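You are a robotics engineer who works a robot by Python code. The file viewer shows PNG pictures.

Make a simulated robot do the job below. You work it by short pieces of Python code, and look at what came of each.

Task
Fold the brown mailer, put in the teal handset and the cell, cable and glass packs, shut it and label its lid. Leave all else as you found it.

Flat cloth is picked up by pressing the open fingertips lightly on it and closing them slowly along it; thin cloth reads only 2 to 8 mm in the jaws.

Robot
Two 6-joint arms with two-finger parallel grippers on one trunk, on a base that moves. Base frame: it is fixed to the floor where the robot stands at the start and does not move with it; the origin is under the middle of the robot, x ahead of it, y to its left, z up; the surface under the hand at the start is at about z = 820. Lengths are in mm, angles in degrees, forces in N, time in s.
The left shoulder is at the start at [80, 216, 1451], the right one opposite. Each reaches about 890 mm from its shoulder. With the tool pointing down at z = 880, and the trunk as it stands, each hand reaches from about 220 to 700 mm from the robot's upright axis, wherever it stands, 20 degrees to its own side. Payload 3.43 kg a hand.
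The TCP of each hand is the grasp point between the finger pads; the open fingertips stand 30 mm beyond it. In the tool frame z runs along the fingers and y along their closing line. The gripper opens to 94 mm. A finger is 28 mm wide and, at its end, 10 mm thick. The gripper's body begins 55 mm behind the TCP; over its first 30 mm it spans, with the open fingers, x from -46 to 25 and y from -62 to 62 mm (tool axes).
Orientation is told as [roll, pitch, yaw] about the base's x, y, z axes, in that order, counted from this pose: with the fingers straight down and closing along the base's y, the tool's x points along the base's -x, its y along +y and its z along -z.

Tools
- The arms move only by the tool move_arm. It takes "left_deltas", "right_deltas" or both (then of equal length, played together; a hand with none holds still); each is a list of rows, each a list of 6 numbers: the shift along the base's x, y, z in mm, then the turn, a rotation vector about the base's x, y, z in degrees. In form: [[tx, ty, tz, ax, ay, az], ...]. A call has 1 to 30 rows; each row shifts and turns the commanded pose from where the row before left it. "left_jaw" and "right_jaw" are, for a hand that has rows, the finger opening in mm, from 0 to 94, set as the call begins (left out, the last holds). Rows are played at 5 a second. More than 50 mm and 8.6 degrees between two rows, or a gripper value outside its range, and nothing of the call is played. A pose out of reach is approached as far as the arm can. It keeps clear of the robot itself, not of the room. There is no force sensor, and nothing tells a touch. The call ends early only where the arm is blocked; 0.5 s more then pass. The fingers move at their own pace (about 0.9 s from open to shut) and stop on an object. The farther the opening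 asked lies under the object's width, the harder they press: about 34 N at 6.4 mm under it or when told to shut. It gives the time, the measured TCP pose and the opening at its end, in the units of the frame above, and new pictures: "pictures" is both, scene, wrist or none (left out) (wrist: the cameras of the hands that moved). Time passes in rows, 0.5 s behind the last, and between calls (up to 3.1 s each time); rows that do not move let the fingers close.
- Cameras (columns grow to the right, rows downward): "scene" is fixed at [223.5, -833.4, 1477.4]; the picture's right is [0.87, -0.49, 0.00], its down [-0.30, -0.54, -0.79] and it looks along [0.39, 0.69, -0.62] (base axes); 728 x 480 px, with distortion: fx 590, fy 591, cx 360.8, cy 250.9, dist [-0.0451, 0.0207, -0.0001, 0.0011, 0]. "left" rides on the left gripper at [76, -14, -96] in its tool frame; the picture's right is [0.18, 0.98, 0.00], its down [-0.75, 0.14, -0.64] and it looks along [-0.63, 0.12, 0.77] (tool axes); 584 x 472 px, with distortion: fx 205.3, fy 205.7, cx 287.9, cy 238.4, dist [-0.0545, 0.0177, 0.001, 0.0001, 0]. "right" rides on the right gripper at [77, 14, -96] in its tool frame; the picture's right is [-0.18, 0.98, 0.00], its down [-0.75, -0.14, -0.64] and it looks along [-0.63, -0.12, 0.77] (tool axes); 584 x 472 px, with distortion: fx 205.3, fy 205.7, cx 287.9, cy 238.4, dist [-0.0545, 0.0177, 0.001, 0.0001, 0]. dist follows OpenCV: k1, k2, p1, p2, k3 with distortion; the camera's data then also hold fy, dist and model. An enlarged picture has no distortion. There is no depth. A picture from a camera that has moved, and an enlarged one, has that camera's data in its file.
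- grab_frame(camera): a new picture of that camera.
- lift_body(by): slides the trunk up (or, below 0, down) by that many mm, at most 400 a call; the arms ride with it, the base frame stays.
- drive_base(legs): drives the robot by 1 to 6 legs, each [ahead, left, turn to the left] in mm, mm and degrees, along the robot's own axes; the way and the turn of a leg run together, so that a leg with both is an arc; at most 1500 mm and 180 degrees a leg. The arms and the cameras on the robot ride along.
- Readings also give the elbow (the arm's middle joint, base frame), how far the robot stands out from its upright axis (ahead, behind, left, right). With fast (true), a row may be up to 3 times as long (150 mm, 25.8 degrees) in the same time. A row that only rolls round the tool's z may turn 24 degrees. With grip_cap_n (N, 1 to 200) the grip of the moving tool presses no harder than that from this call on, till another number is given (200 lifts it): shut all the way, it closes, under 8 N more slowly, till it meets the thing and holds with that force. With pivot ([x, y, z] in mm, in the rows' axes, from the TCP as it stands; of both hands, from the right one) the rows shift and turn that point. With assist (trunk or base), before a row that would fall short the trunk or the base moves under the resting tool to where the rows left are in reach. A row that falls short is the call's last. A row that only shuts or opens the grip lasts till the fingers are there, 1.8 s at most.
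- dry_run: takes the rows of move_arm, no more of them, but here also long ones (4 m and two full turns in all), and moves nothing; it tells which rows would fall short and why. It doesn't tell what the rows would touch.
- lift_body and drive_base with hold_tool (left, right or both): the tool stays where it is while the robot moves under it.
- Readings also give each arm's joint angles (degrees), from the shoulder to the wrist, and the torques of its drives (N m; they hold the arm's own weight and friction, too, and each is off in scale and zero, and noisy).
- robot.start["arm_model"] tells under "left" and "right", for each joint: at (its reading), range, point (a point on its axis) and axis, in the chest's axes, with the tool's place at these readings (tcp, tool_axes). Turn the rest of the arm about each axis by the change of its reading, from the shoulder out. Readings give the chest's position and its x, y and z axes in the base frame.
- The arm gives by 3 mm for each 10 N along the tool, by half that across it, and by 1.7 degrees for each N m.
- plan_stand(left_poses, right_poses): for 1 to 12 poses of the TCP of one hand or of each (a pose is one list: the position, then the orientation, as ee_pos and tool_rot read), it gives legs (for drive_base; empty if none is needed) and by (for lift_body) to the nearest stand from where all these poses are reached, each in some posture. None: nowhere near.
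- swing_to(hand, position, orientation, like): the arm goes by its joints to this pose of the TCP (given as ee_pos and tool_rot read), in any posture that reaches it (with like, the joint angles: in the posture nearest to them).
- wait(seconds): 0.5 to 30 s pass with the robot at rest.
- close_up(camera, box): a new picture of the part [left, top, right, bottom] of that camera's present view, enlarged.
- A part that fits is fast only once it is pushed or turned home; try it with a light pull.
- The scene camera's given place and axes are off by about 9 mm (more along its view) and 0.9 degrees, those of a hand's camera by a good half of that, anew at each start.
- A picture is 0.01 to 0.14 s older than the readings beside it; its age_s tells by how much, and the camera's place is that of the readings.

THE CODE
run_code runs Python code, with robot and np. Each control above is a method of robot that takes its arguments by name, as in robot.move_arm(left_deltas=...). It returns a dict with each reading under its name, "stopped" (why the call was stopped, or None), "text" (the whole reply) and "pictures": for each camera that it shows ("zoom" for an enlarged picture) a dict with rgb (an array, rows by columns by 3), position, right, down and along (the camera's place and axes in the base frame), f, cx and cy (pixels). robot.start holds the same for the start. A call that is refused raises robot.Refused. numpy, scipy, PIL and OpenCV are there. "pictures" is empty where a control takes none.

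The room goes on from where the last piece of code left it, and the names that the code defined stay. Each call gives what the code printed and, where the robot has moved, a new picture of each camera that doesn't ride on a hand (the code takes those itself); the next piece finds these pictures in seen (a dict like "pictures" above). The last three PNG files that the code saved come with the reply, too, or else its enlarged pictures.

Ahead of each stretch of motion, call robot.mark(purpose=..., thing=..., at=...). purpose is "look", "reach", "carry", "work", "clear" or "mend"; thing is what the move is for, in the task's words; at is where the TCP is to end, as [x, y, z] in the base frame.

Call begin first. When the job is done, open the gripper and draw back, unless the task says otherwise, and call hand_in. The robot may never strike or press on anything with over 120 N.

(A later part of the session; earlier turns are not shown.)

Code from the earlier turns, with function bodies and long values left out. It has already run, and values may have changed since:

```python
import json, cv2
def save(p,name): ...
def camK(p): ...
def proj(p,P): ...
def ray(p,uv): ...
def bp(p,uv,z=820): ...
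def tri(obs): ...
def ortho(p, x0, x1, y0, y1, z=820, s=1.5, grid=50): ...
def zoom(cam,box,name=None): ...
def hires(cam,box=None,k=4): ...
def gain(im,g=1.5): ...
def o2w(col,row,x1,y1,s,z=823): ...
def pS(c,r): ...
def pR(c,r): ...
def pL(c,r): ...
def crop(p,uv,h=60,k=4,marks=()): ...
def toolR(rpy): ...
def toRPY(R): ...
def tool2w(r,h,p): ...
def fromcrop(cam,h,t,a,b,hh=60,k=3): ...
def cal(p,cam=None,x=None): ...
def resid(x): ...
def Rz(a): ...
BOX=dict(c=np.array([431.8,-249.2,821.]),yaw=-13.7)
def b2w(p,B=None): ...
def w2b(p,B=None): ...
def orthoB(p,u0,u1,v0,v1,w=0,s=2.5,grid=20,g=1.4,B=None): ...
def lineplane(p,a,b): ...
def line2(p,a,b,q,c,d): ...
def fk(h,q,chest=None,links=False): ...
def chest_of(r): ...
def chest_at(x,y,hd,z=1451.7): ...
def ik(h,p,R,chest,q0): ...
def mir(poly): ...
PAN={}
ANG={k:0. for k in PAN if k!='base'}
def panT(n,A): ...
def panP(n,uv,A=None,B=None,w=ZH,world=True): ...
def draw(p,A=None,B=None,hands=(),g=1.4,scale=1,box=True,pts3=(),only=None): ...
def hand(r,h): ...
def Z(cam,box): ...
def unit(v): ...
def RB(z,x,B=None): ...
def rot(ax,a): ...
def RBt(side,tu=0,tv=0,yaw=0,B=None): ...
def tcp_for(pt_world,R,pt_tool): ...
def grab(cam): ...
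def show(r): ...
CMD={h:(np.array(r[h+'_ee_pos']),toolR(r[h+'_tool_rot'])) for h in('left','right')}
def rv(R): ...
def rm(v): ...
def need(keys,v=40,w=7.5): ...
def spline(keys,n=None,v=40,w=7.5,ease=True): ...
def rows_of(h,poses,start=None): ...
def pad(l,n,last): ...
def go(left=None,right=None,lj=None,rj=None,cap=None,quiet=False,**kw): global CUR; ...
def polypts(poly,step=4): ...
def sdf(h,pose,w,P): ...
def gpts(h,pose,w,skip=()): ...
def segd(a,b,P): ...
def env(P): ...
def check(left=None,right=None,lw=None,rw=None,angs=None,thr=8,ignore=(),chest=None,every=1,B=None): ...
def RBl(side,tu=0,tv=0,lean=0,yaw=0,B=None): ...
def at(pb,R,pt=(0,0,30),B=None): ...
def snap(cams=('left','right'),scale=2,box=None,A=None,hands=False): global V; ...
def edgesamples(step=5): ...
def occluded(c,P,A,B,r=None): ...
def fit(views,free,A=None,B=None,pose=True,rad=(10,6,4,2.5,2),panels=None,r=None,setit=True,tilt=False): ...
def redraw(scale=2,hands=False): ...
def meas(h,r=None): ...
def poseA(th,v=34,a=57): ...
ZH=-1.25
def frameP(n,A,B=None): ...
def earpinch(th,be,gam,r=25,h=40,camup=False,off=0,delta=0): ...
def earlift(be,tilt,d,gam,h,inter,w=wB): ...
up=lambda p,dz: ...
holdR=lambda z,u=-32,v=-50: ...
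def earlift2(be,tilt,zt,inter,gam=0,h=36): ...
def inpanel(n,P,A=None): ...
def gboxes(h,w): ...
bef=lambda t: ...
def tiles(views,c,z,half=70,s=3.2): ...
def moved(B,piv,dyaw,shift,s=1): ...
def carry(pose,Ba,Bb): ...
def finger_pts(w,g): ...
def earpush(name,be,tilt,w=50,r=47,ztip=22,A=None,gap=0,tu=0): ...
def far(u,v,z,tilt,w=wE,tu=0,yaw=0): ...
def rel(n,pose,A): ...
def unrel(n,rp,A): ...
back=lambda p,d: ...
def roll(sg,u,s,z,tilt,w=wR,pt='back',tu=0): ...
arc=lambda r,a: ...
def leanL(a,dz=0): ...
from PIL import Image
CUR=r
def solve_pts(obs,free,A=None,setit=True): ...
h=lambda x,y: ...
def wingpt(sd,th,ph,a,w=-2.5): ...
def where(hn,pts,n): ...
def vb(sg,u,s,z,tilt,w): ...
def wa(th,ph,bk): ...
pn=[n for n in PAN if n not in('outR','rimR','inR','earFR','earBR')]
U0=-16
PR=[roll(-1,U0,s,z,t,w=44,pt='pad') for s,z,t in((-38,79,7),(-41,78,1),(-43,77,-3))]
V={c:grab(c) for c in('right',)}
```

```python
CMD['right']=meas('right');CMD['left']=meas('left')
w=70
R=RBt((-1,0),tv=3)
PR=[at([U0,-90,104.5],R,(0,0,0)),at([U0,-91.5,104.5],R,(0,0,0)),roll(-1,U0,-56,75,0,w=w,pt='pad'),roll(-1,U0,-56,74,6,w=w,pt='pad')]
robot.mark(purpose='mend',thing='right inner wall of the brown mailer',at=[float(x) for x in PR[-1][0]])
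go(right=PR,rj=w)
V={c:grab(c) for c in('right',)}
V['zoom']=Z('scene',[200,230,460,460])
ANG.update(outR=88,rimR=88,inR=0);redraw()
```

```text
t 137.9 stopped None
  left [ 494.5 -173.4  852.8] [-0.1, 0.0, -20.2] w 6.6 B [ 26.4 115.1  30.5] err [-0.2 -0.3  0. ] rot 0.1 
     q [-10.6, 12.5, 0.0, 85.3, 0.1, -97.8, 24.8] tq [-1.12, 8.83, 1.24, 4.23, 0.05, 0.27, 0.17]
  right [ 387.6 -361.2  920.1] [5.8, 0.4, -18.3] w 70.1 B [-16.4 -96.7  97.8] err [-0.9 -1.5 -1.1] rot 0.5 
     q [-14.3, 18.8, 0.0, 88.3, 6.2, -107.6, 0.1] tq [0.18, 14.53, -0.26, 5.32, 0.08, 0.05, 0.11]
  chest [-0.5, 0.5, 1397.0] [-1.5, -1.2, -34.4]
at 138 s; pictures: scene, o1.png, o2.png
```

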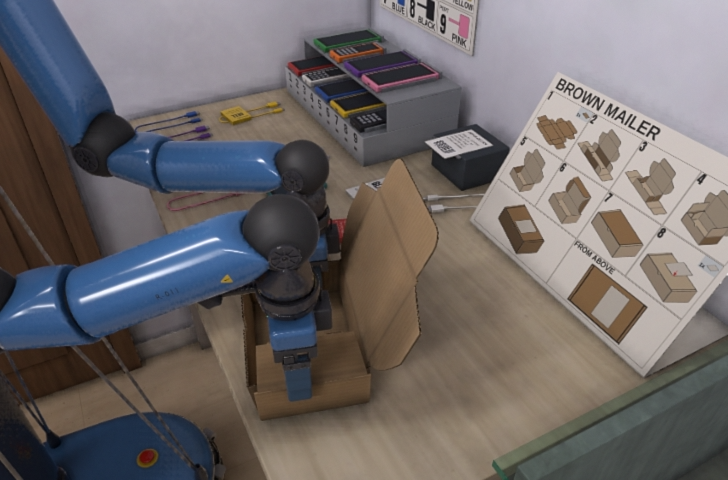

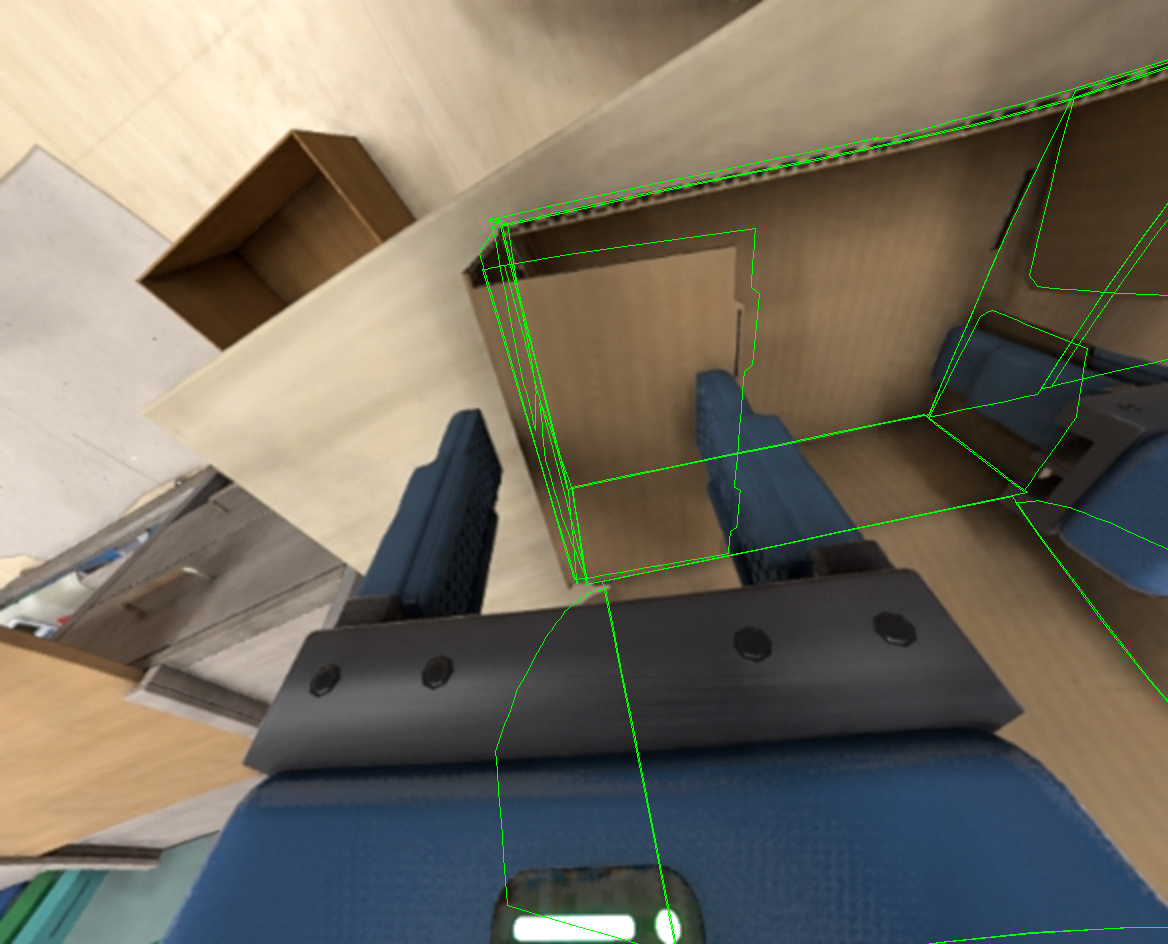

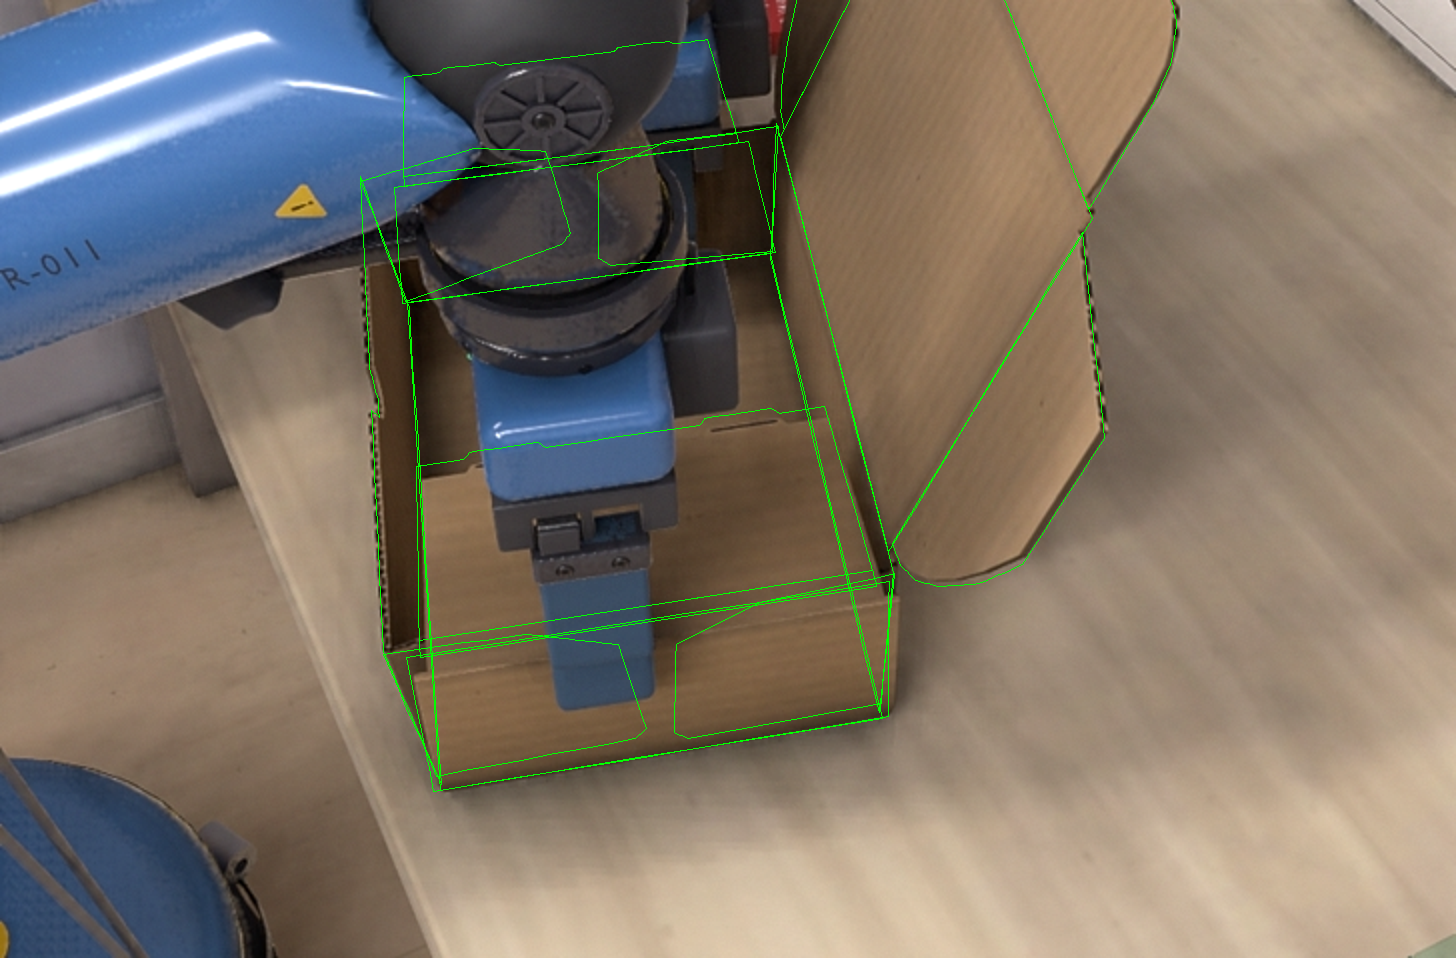

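```python
w=40
print(np.round(w2b(CMD['right'][0]),1))
PR=[vb(-1,U0,s,z,t,w) for s,z,t in((0.5,67,8),(1,63,11),(1.5,59,12),(1.5,54,12),(1.5,50,12))]
print([np.round(w2b(p[0]),1) for p in PR])
robot.mark(purpose='work',thing='right inner wall of the brown mailer',at=[float(x) for x in PR[-1][0]])
go(right=PR,rj=w)
V={c:grab(c) for c in('right',)}
V['zoom']=Z('scene',[200,230,460,460])
ANG.update(outR=89,rimR=90,inR=25);redraw()
```

```text
[-16.  -94.9  98.9]
[array([-16. , -97.9,  98.2]), array([ -16. , -100.1,   95. ]), array([ -16. , -101.2,   91.3]), array([ -16. , -101.2,   86.3]), array([ -16. , -101.2,   82.3])]
t 139.4 stopped None
  left [ 494.5 -173.4  852.8] [-0.1, 0.0, -20.2] w 6.6 B [ 26.4 115.1  30.5] err [-0.2 -0.3  0. ] rot 0.1 
     q [-10.7, 12.6, 0.0, 85.1, 0.1, -97.7, 24.8] tq [-0.2, 8.02, 1.33, 4.02, -0.11, -0.19, 0.12]
  right [ 386.4 -365.3  909.7] [12.6, -0.1, -17.8] w 41.4 B [ -16.3 -101.    87.4] err [-0.2  0.3  5.1] rot 0.7 
     q [-10.9, 18.7, 0.0, 85.7, 12.9, -105.3, -2.2] tq [2.44, 8.91, -0.54, 2.14, -1.44, 0.51, 0.12]
  chest [-0.5, 1.3, 1396.5] [-1.5, -1.2, -34.4]
at 139 s; pictures: scene, o1.png, o2.png
```

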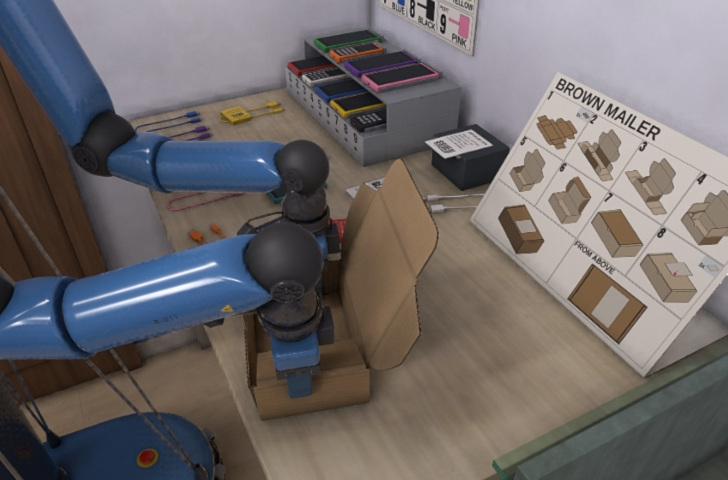

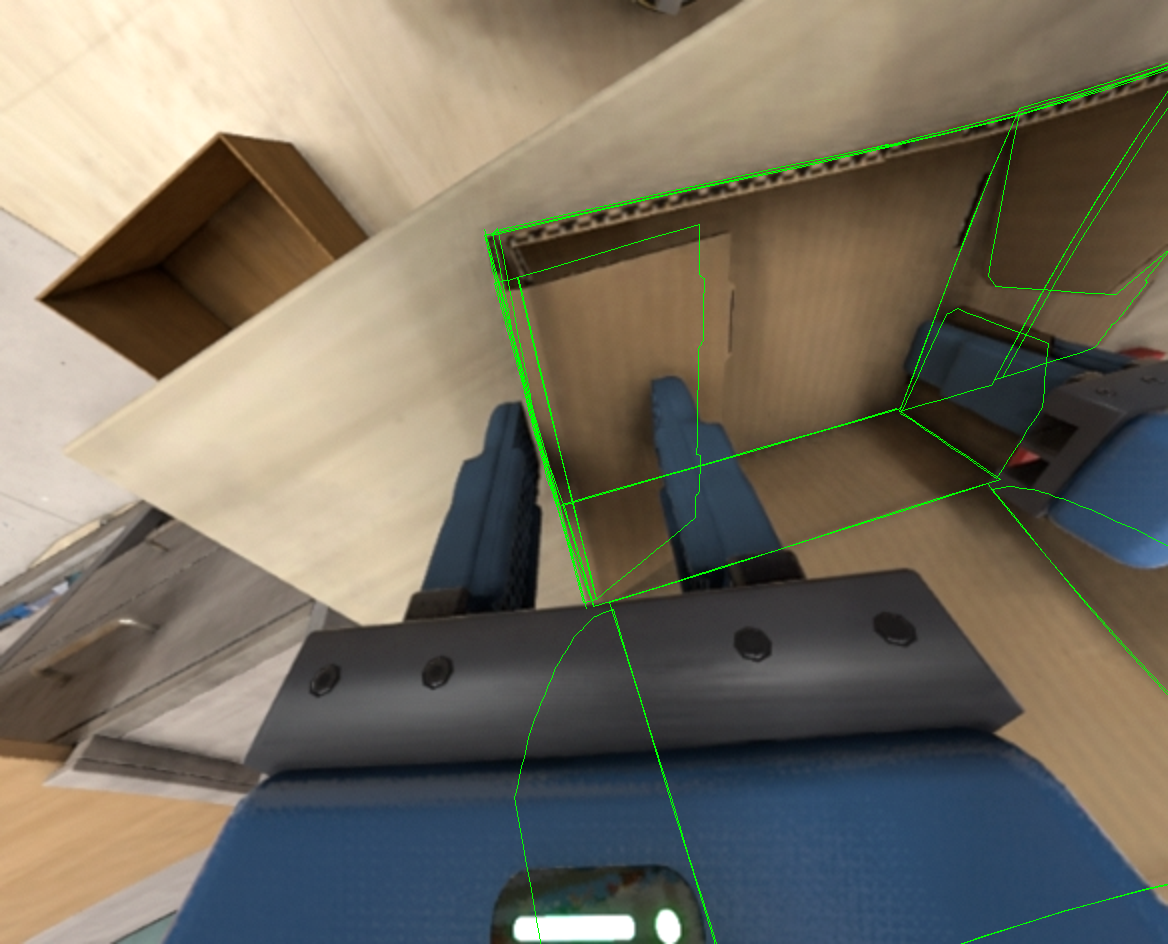

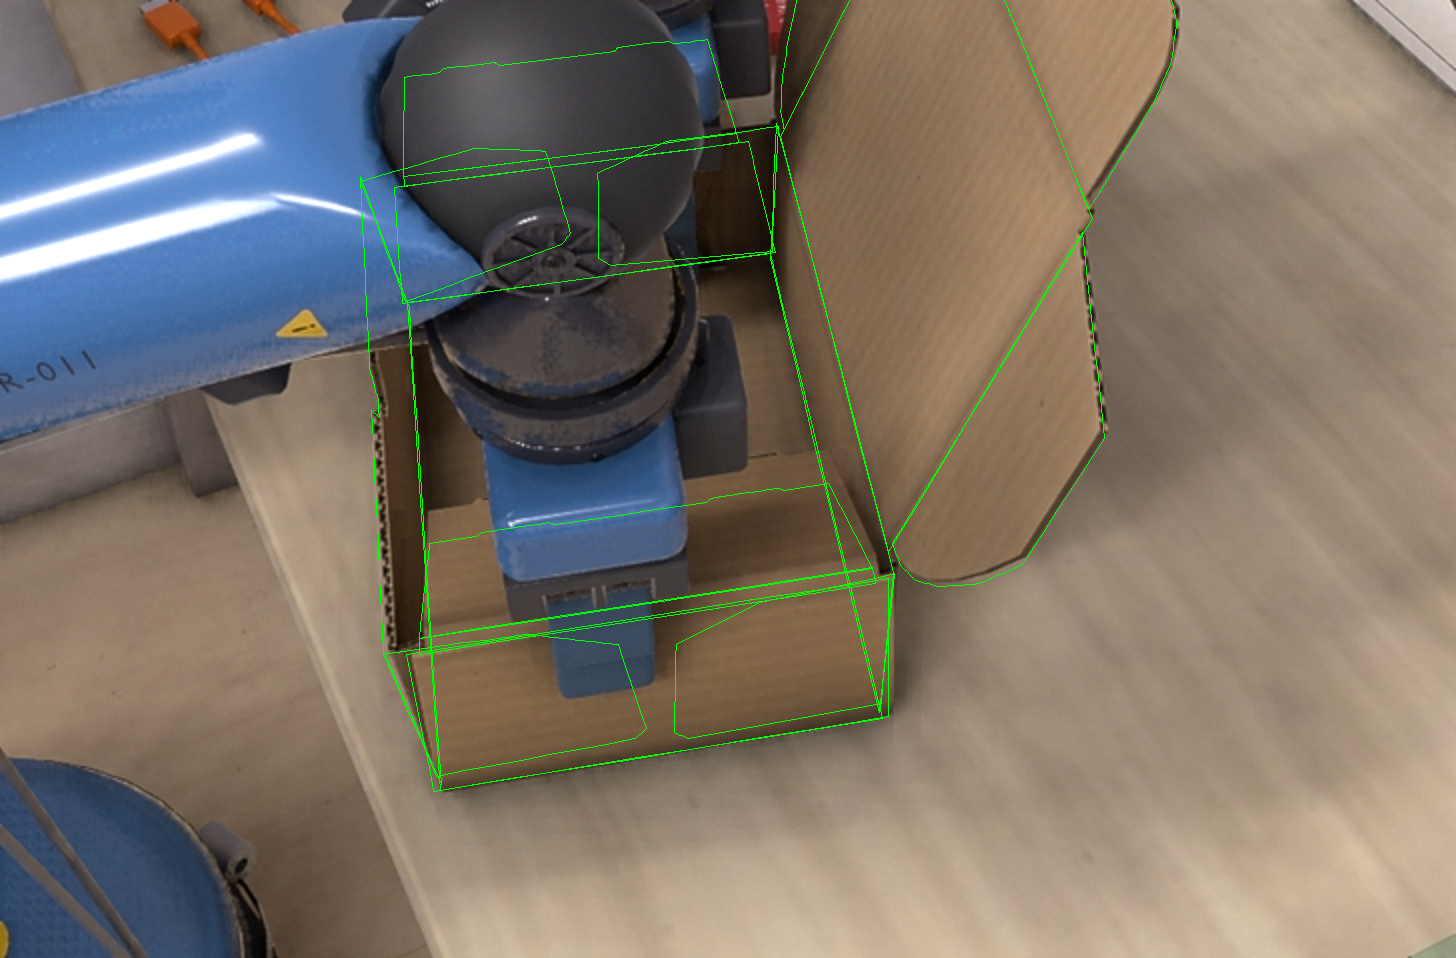

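```python
p=Z('right',[225,95,305,165]);save(gain(cv2.resize(p['rgb'],None,fx=2,fy=2,interpolation=cv2.INTER_CUBIC),1.6),'o1.png')
p=Z('scene',[300,320,400,390]);save(gain(cv2.resize(p['rgb'],None,fx=2,fy=2,interpolation=cv2.INTER_CUBIC),1.6),'o2.png')
p=Z('scene',[230,340,330,410]);save(gain(cv2.resize(p['rgb'],None,fx=2,fy=2,interpolation=cv2.INTER_CUBIC),1.6),'o3.png')
```

```text
at 139 s; pictures: o1.png, o2.png, o3.png
```

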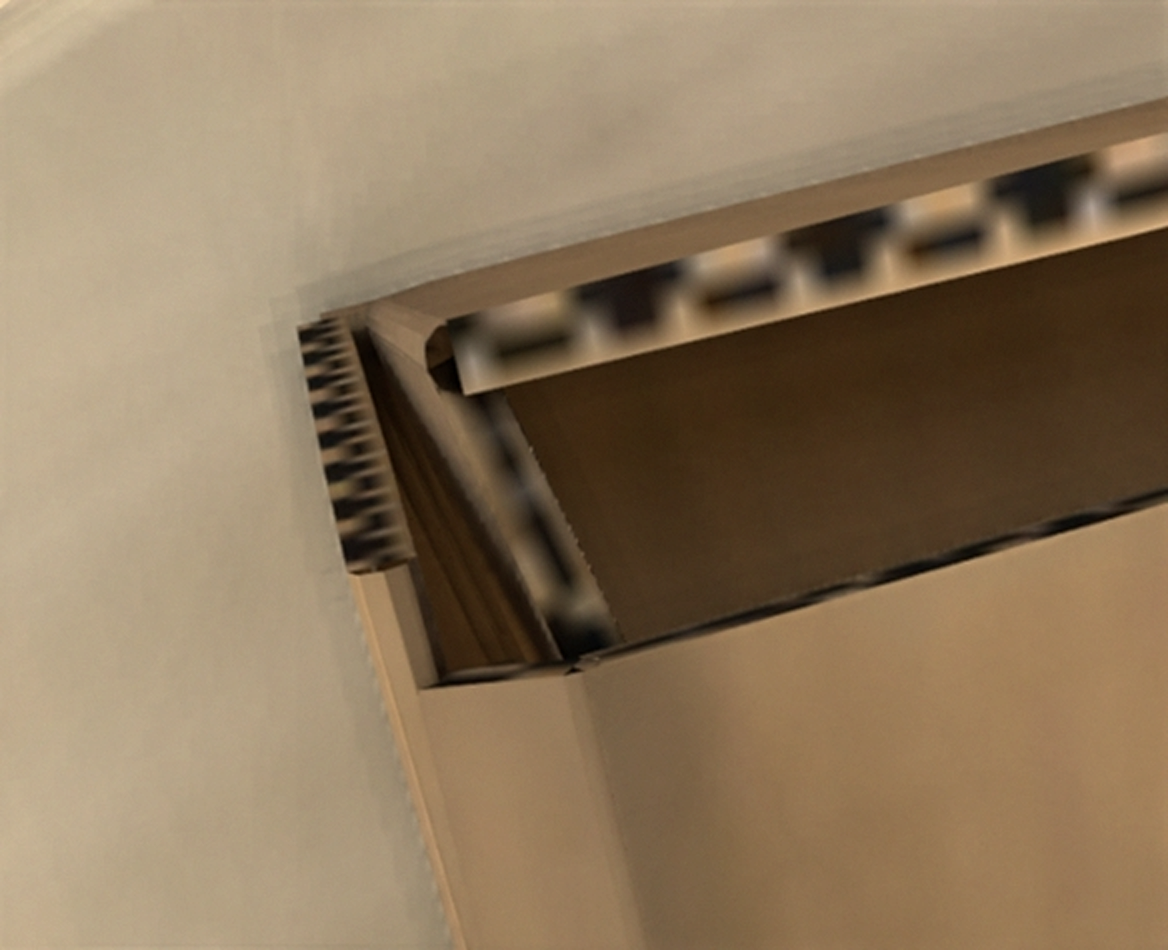

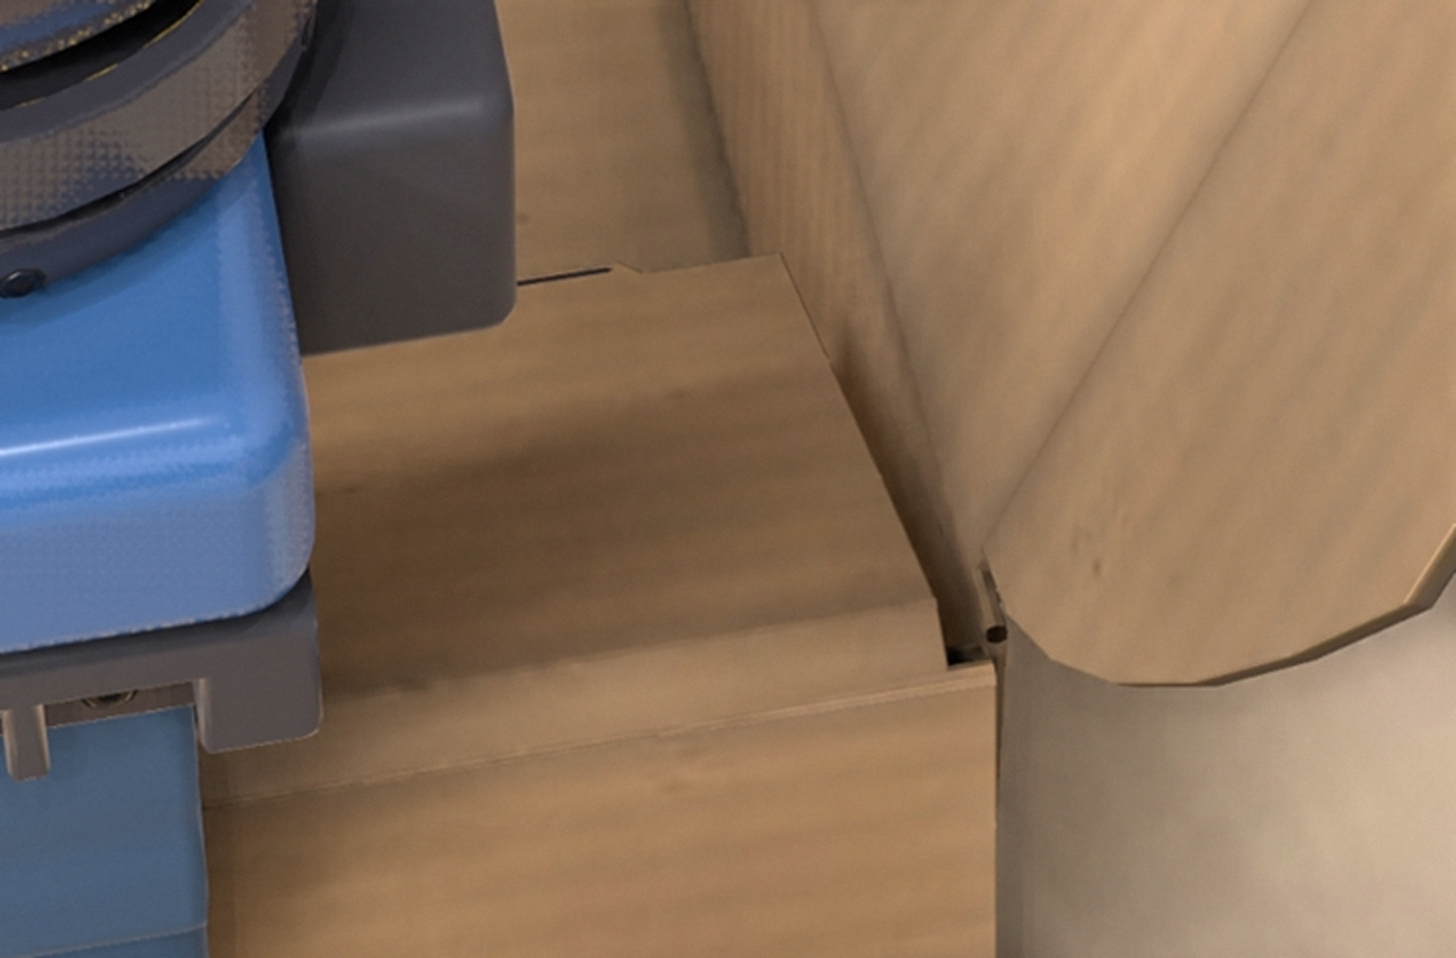

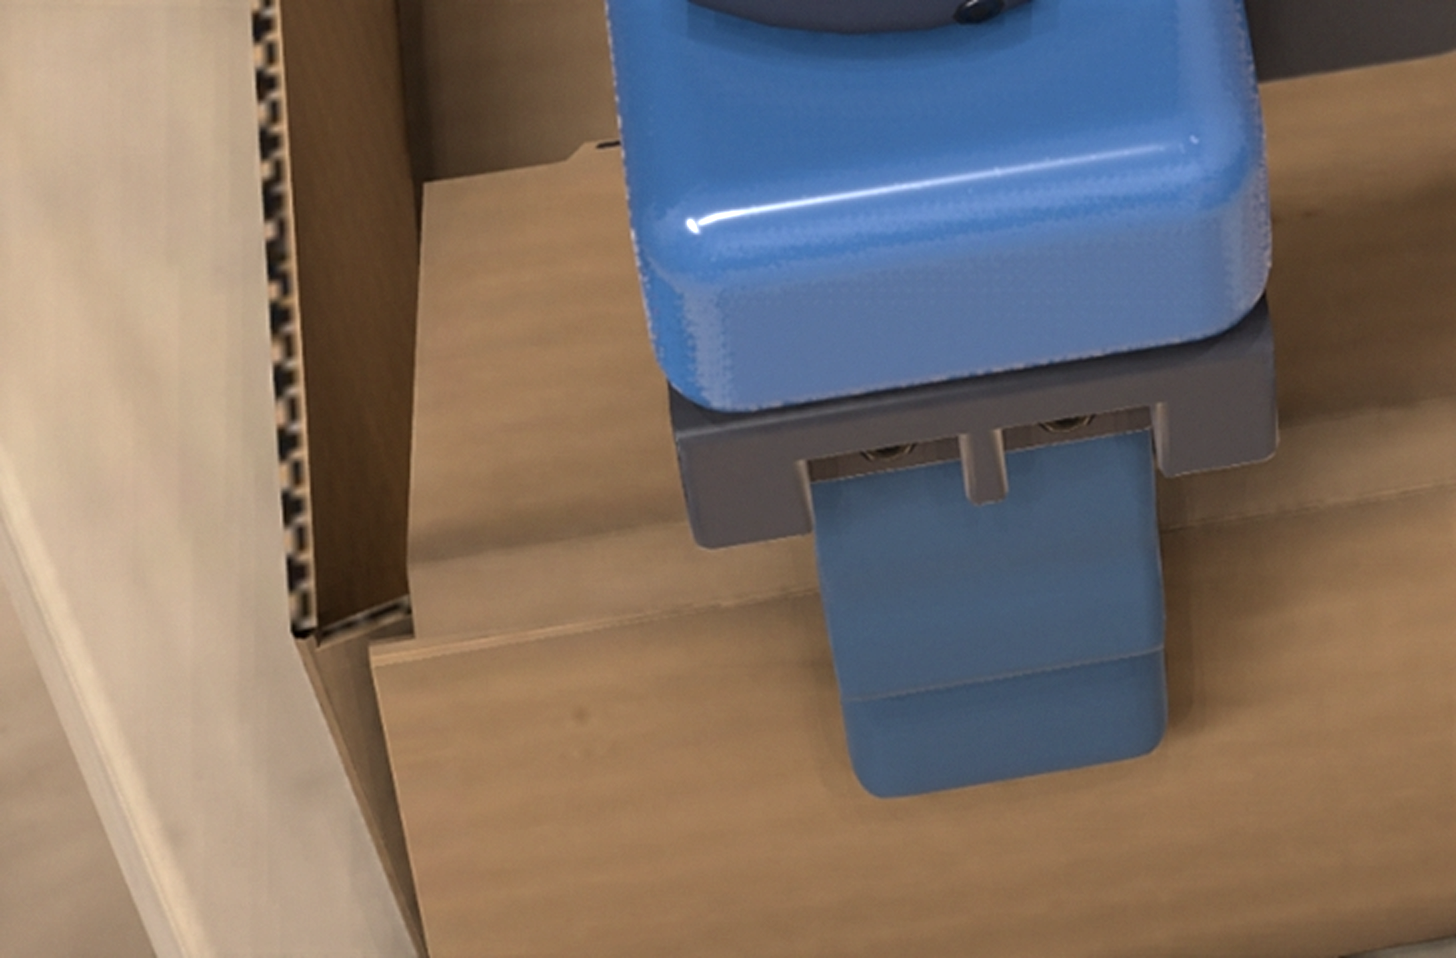

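```python
PR=[vb(-1,U0,s,z,t,w) for s,z,t in((0,56,12),(-2.5,56,12),(-3,51,11),(-3,46,10),(-2.5,43,10))]
robot.mark(purpose='work',thing='right inner wall of the brown mailer',at=[float(x) for x in PR[-1][0]])
go(right=PR)
V={c:grab(c) for c in('right',)}
V['zoom']=Z('scene',[200,230,460,460])
ANG.update(outR=90,rimR=90,inR=33);redraw()
p=Z('right',[225,95,305,165]);save(gain(cv2.resize(p['rgb'],None,fx=2,fy=2,interpolation=cv2.INTER_CUBIC),1.6),'o3.png')
```

```text
t 141.0 stopped None
  left [ 494.4 -173.5  852.8] [-0.1, 0.0, -20.2] w 6.6 B [ 26.4 115.   30.5] err [-0.3 -0.4  0. ] rot 0.1 
     q [-10.6, 12.5, 0.0, 85.4, 0.1, -97.9, 24.7] tq [-0.87, 9.49, 1.25, 3.58, 0.0, 0.27, 0.09]
  right [ 386.6 -362.   895.5] [9.8, 0.3, -18.0] w 40.8 B [-17.1 -97.8  73.2] err [-1.6 -1.3 -1.6] rot 0.4 
     q [-12.5, 18.2, 0.0, 84.5, 10.0, -103.4, -1.5] tq [-1.44, 13.99, -0.26, 6.33, 0.49, -0.03, 0.24]
  chest [-0.9, -0.3, 1396.6] [-1.5, -1.2, -34.4]
at 141 s; pictures: scene, o1.png, o2.png, o3.png
```

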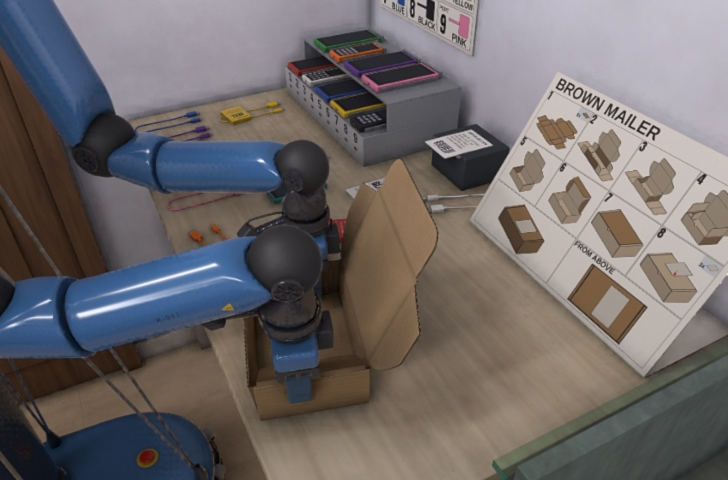

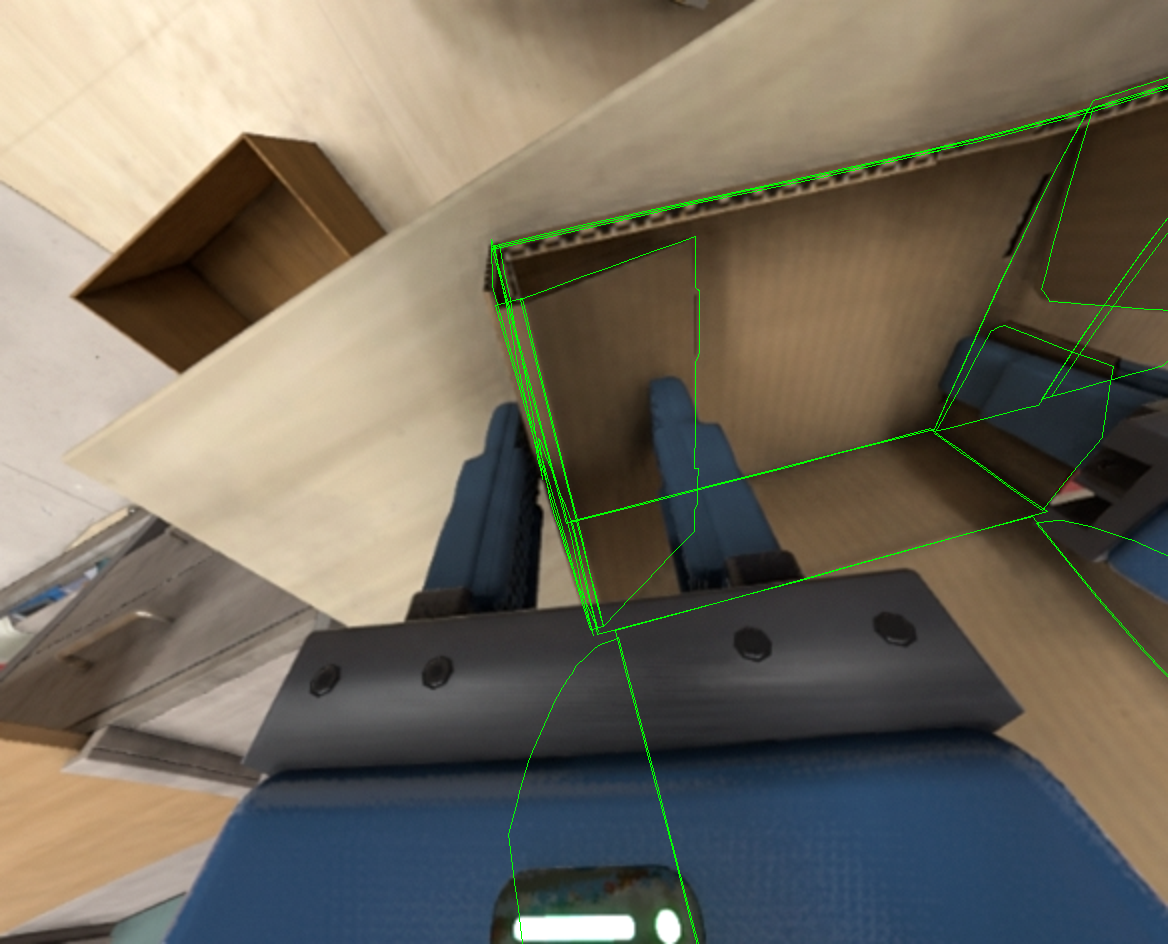

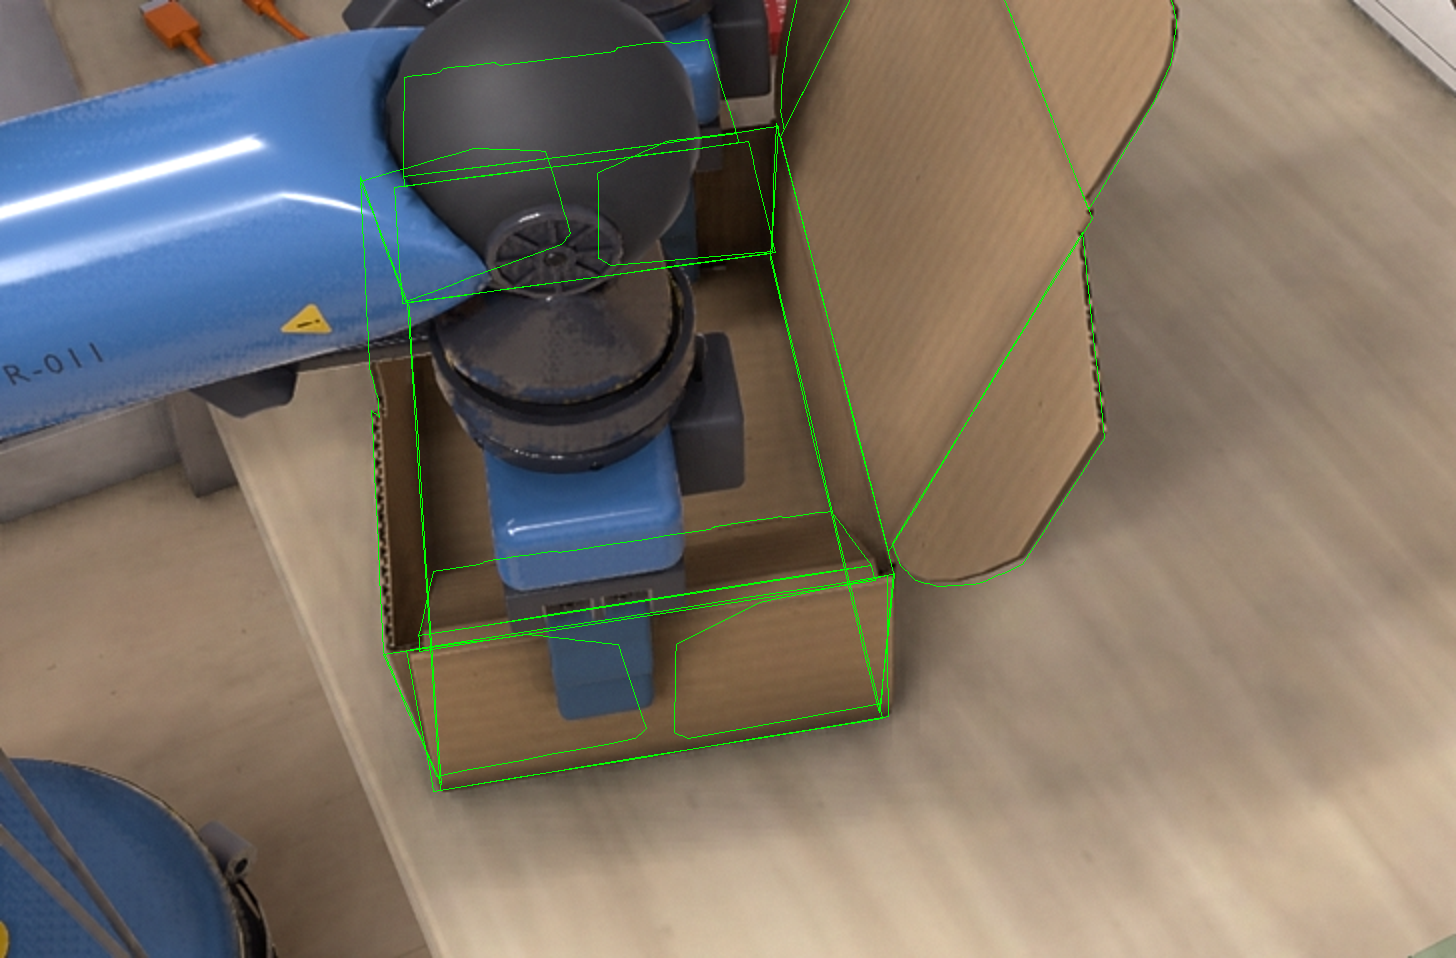

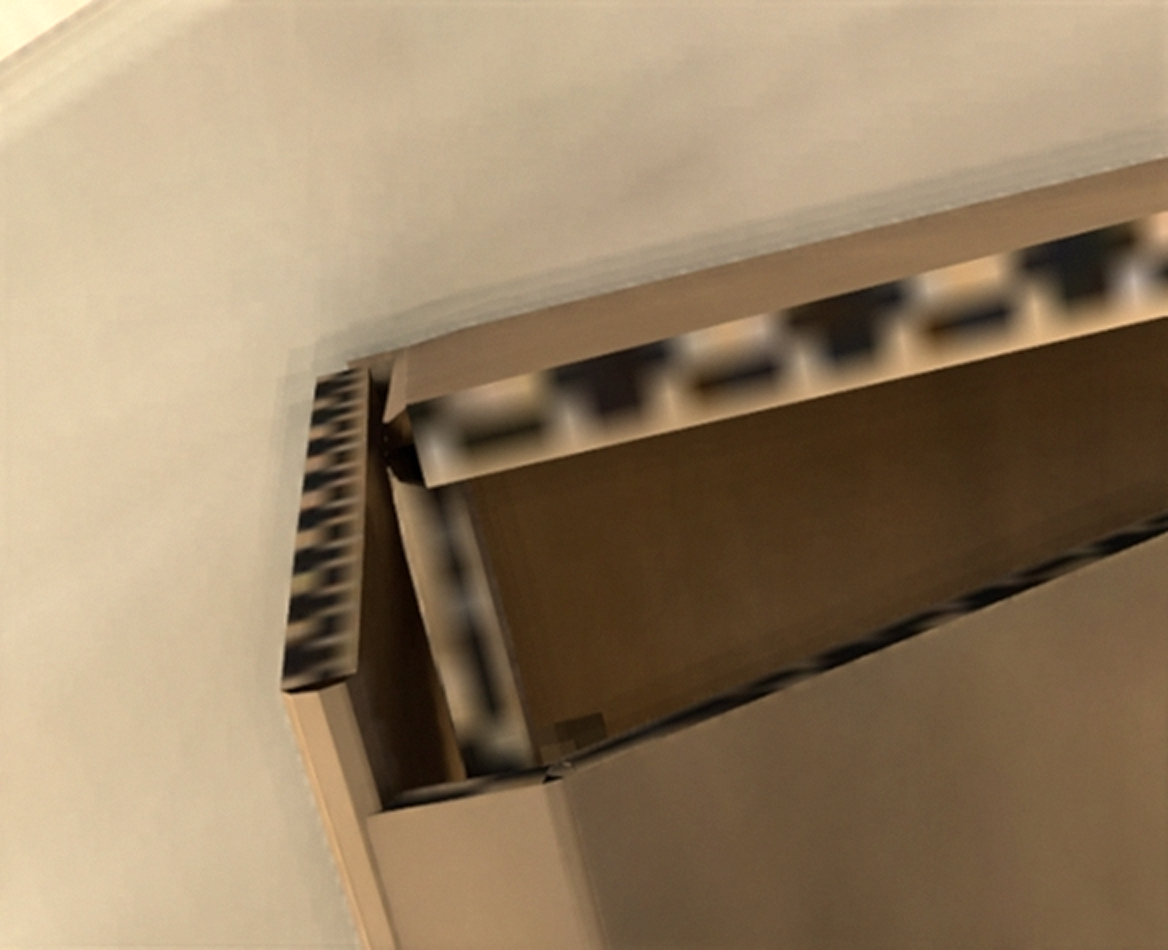

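```python
PR=[roll(-1,U0,s,z,t,w=w,pt='pad') for s,z,t in((-40,41,8),(-36,33,5),(-30,27,2),(-26,23,0))]
PF=at([U0,-113+3.8,21+ZH],RBt((-1,0),tv=2))
robot.mark(purpose='work',thing='right inner wall of the brown mailer',at=[float(x) for x in PF[0]])
go(right=PR)
go(right=[PF]*4,rj=0)
V={c:grab(c) for c in('right','left')}
V['zoom']=Z('scene',[200,230,460,460])
ANG.update(outR=90,rimR=90,inR=90,earFR=90,earBR=90);redraw()
p=Z('left',[0,40,170,250]);save(gain(cv2.resize(p['rgb'],None,fx=2,fy=2,interpolation=cv2.INTER_CUBIC),1.6),'o2.png')
```

```text
t 142.3 stopped None
  left [ 494.4 -173.7  852.8] [-0.1, 0.0, -20.2] w 6.6 B [ 26.4 114.8  30.5] err [-0.3 -0.6  0. ] rot 0.1 
     q [-10.7, 12.5, 0.0, 85.3, 0.1, -97.8, 24.8] tq [-0.28, 8.57, 1.27, 4.18, -0.18, 0.22, 0.14]
  right [ 383.9 -373.3  872.6] [-0.4, 0.4, -18.1] w 40.4 B [ -16.1 -109.3   50.3] err [-0.9 -2.2 -1.4] rot 0.6 
     q [-15.6, 17.9, 0.0, 81.3, -0.2, -99.5, -0.6] tq [0.58, 14.9, -0.07, 6.66, -0.44, 0.03, 0.15]
  chest [-0.6, 0.0, 1396.8] [-1.5, -1.2, -34.4]
t 143.1 stopped None
  left [ 493.1 -175.9  852.7] [-0.1, 0.0, -20.6] w 6.6 B [ 25.9 112.3  30.4] err [-1.6 -2.8 -0.1] rot 0.5 
     q [-10.8, 12.5, 0.0, 85.2, 0.1, -97.8, 24.6] tq [1.31, 8.68, 1.27, 3.89, -0.84, 0.05, 0.32]
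  right [ 384.3 -374.6  873.4] [-1.5, 0.0, -17.9] w 12.9 B [ -15.4 -110.5   51.1] err [-0.1 -2.4  1.4] rot 0.6 
     q [-16.0, 17.8, 0.0, 81.4, -1.4, -99.1, -0.6] tq [-0.27, 12.6, -0.27, 5.38, -0.57, 0.0, 0.26]
  chest [-1.4, 0.1, 1397.7] [-1.6, -1.4, -34.4]
at 143 s; pictures: scene, o1.png, o3.png, o2.png
```

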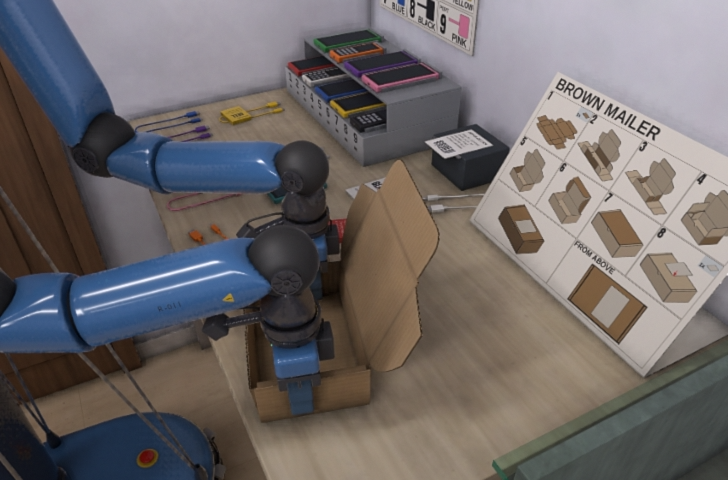

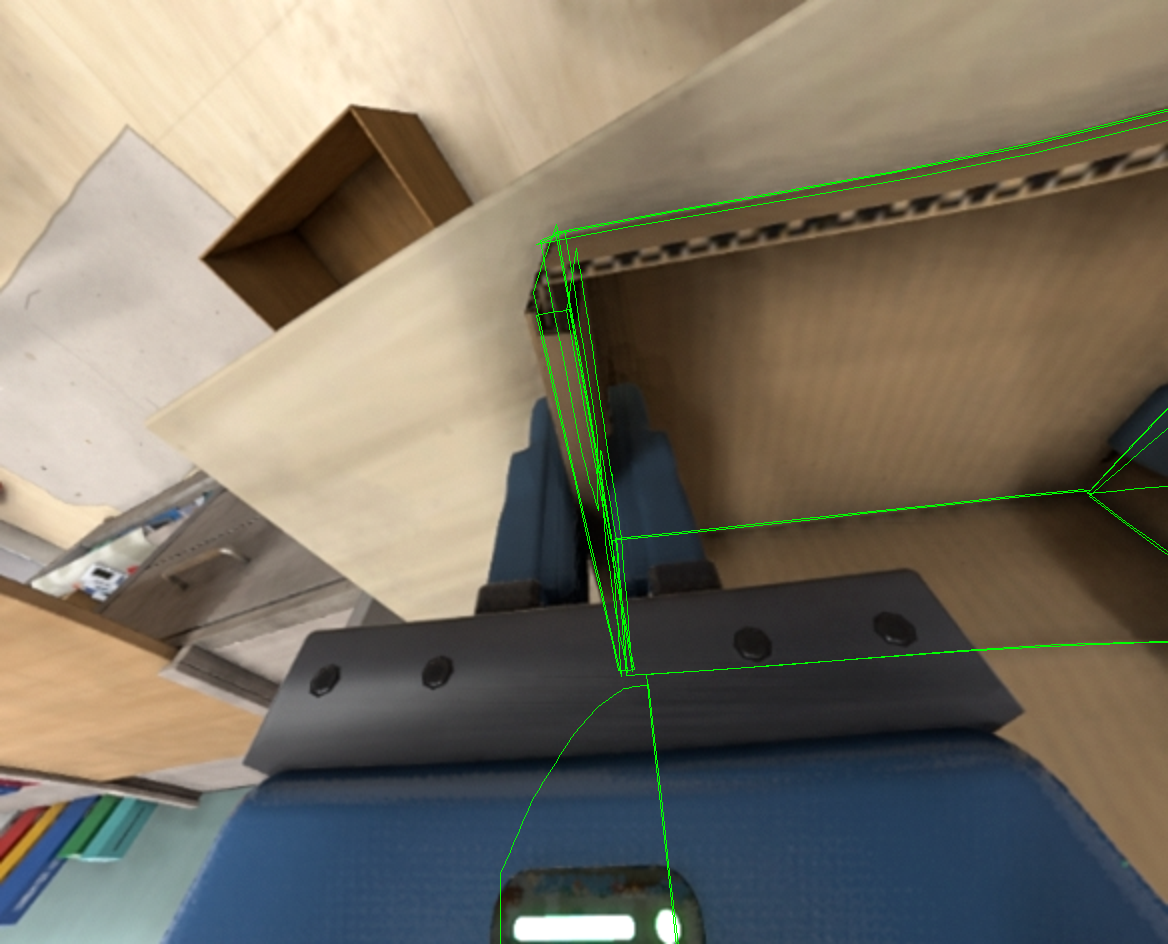

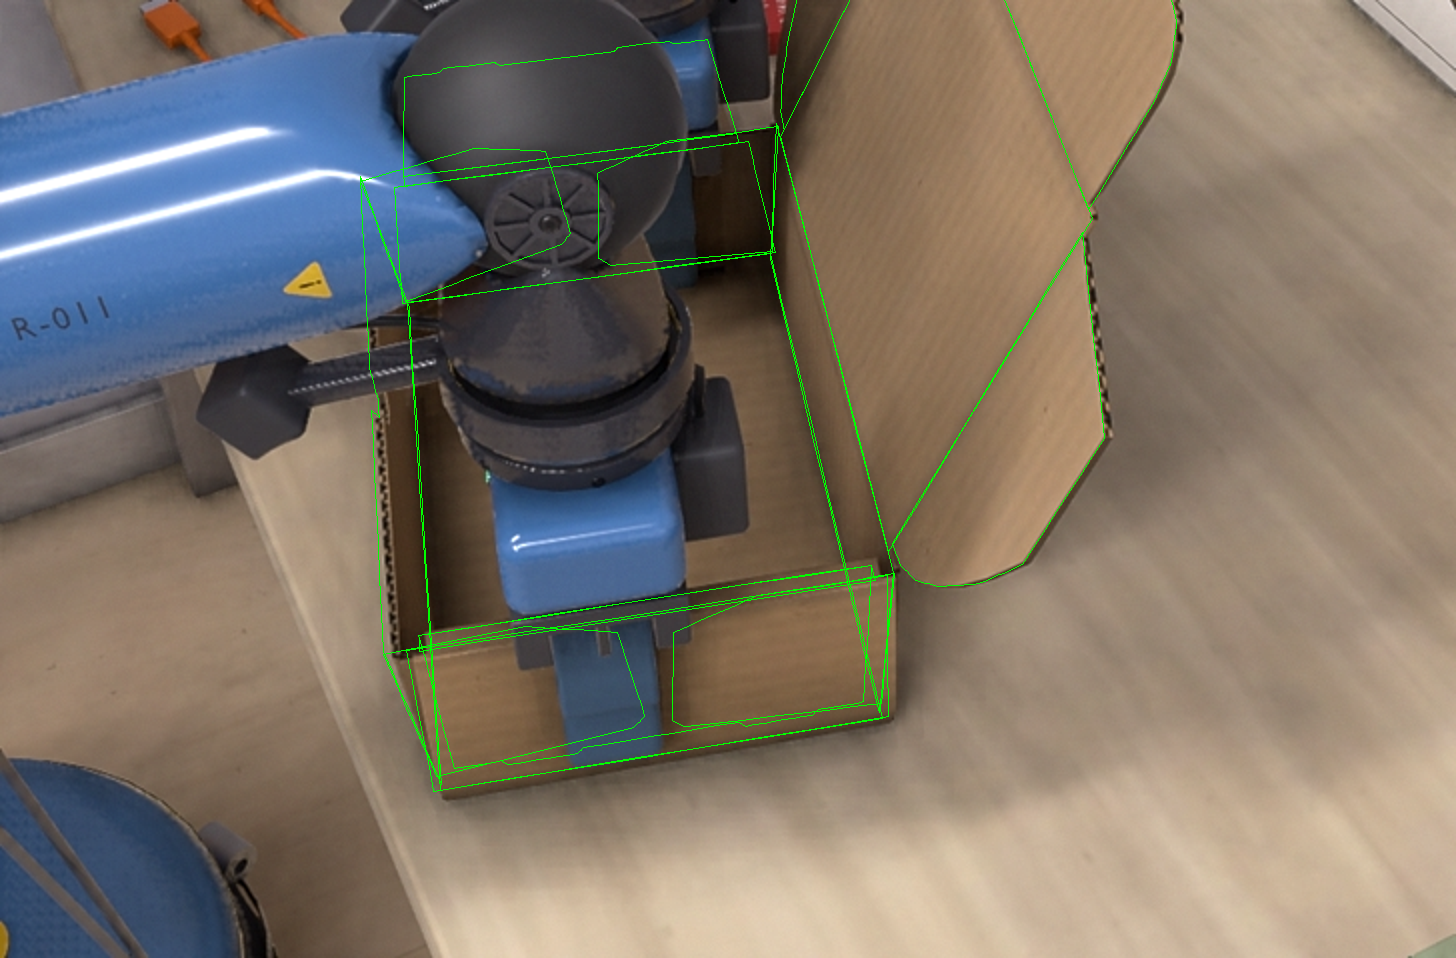

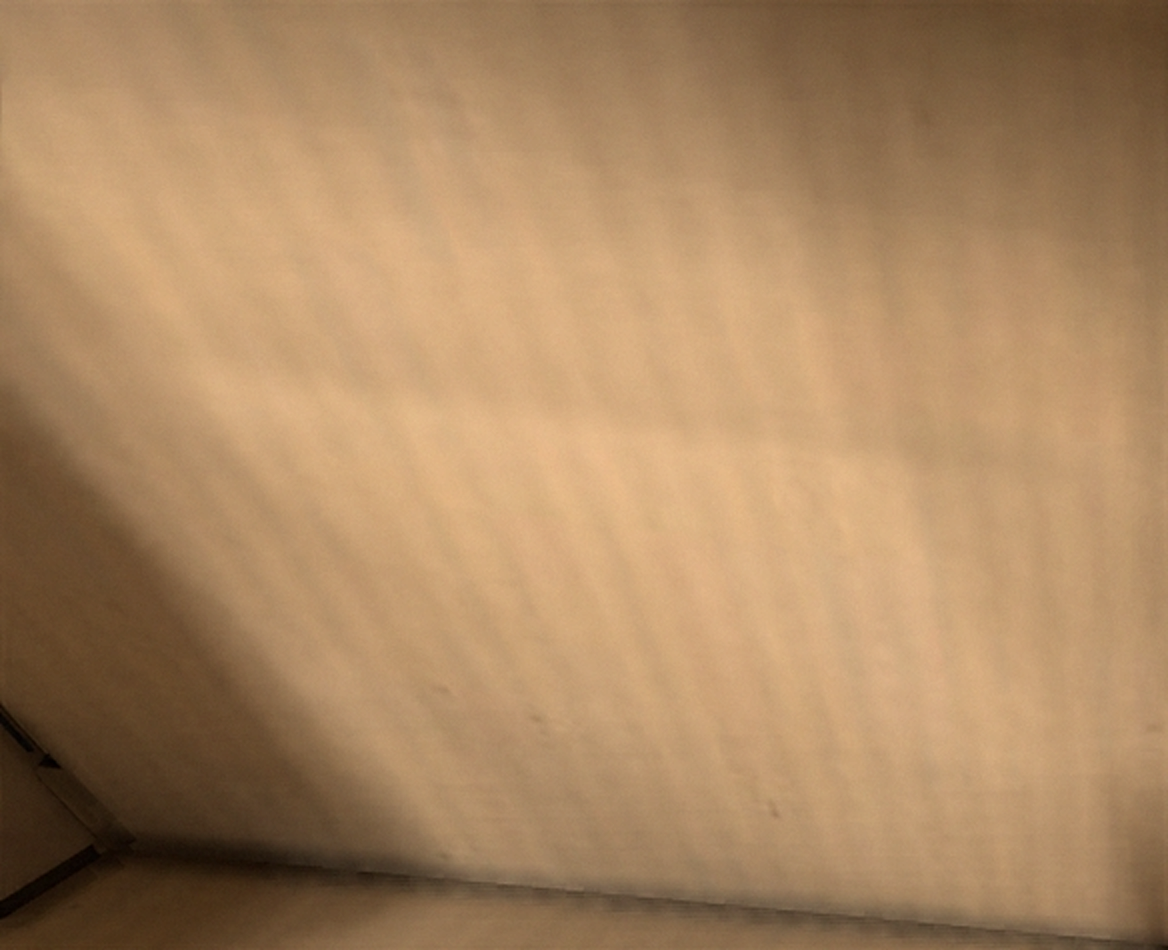

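```python
print(CUR['text'][-400:])
def zz(cam,box,name,g=1.6,k=2):
    p=Z(cam,box);save(gain(cv2.resize(p['rgb'],None,fx=k,fy=k,interpolation=cv2.INTER_CUBIC),g),name);return p
zz('left',[0,180,70,250],'o1.png',2.5)
zz('right',[245,110,345,210],'o2.png',2.5)
zz('scene',[320,340,400,400],'o3.png',1.8);
```

```text
[-0.27, 12.6, -0.27, 5.38, -0.57, 0.0, 0.26]
right_elbow: [84.1, -266.9, 1061.1]
right joints allow a turn about the tool's z of: [170.0, -170.0]
trunk travel left (down, up): [-729.0, 111.0]
robot x, y, heading: [-1.6, -1.4, -34.4]
stands out: [576.0, 397.0, 365.0, 364.0]
chest position: [-1.4, 0.1, 1397.7]
chest axes: [[0.8261, -0.5636, 0.0008], [0.5636, 0.8261, 0.0006], [-0.001, -0.0001, 1.0]]
at 143 s; pictures: o1.png, o2.png, o3.png
```

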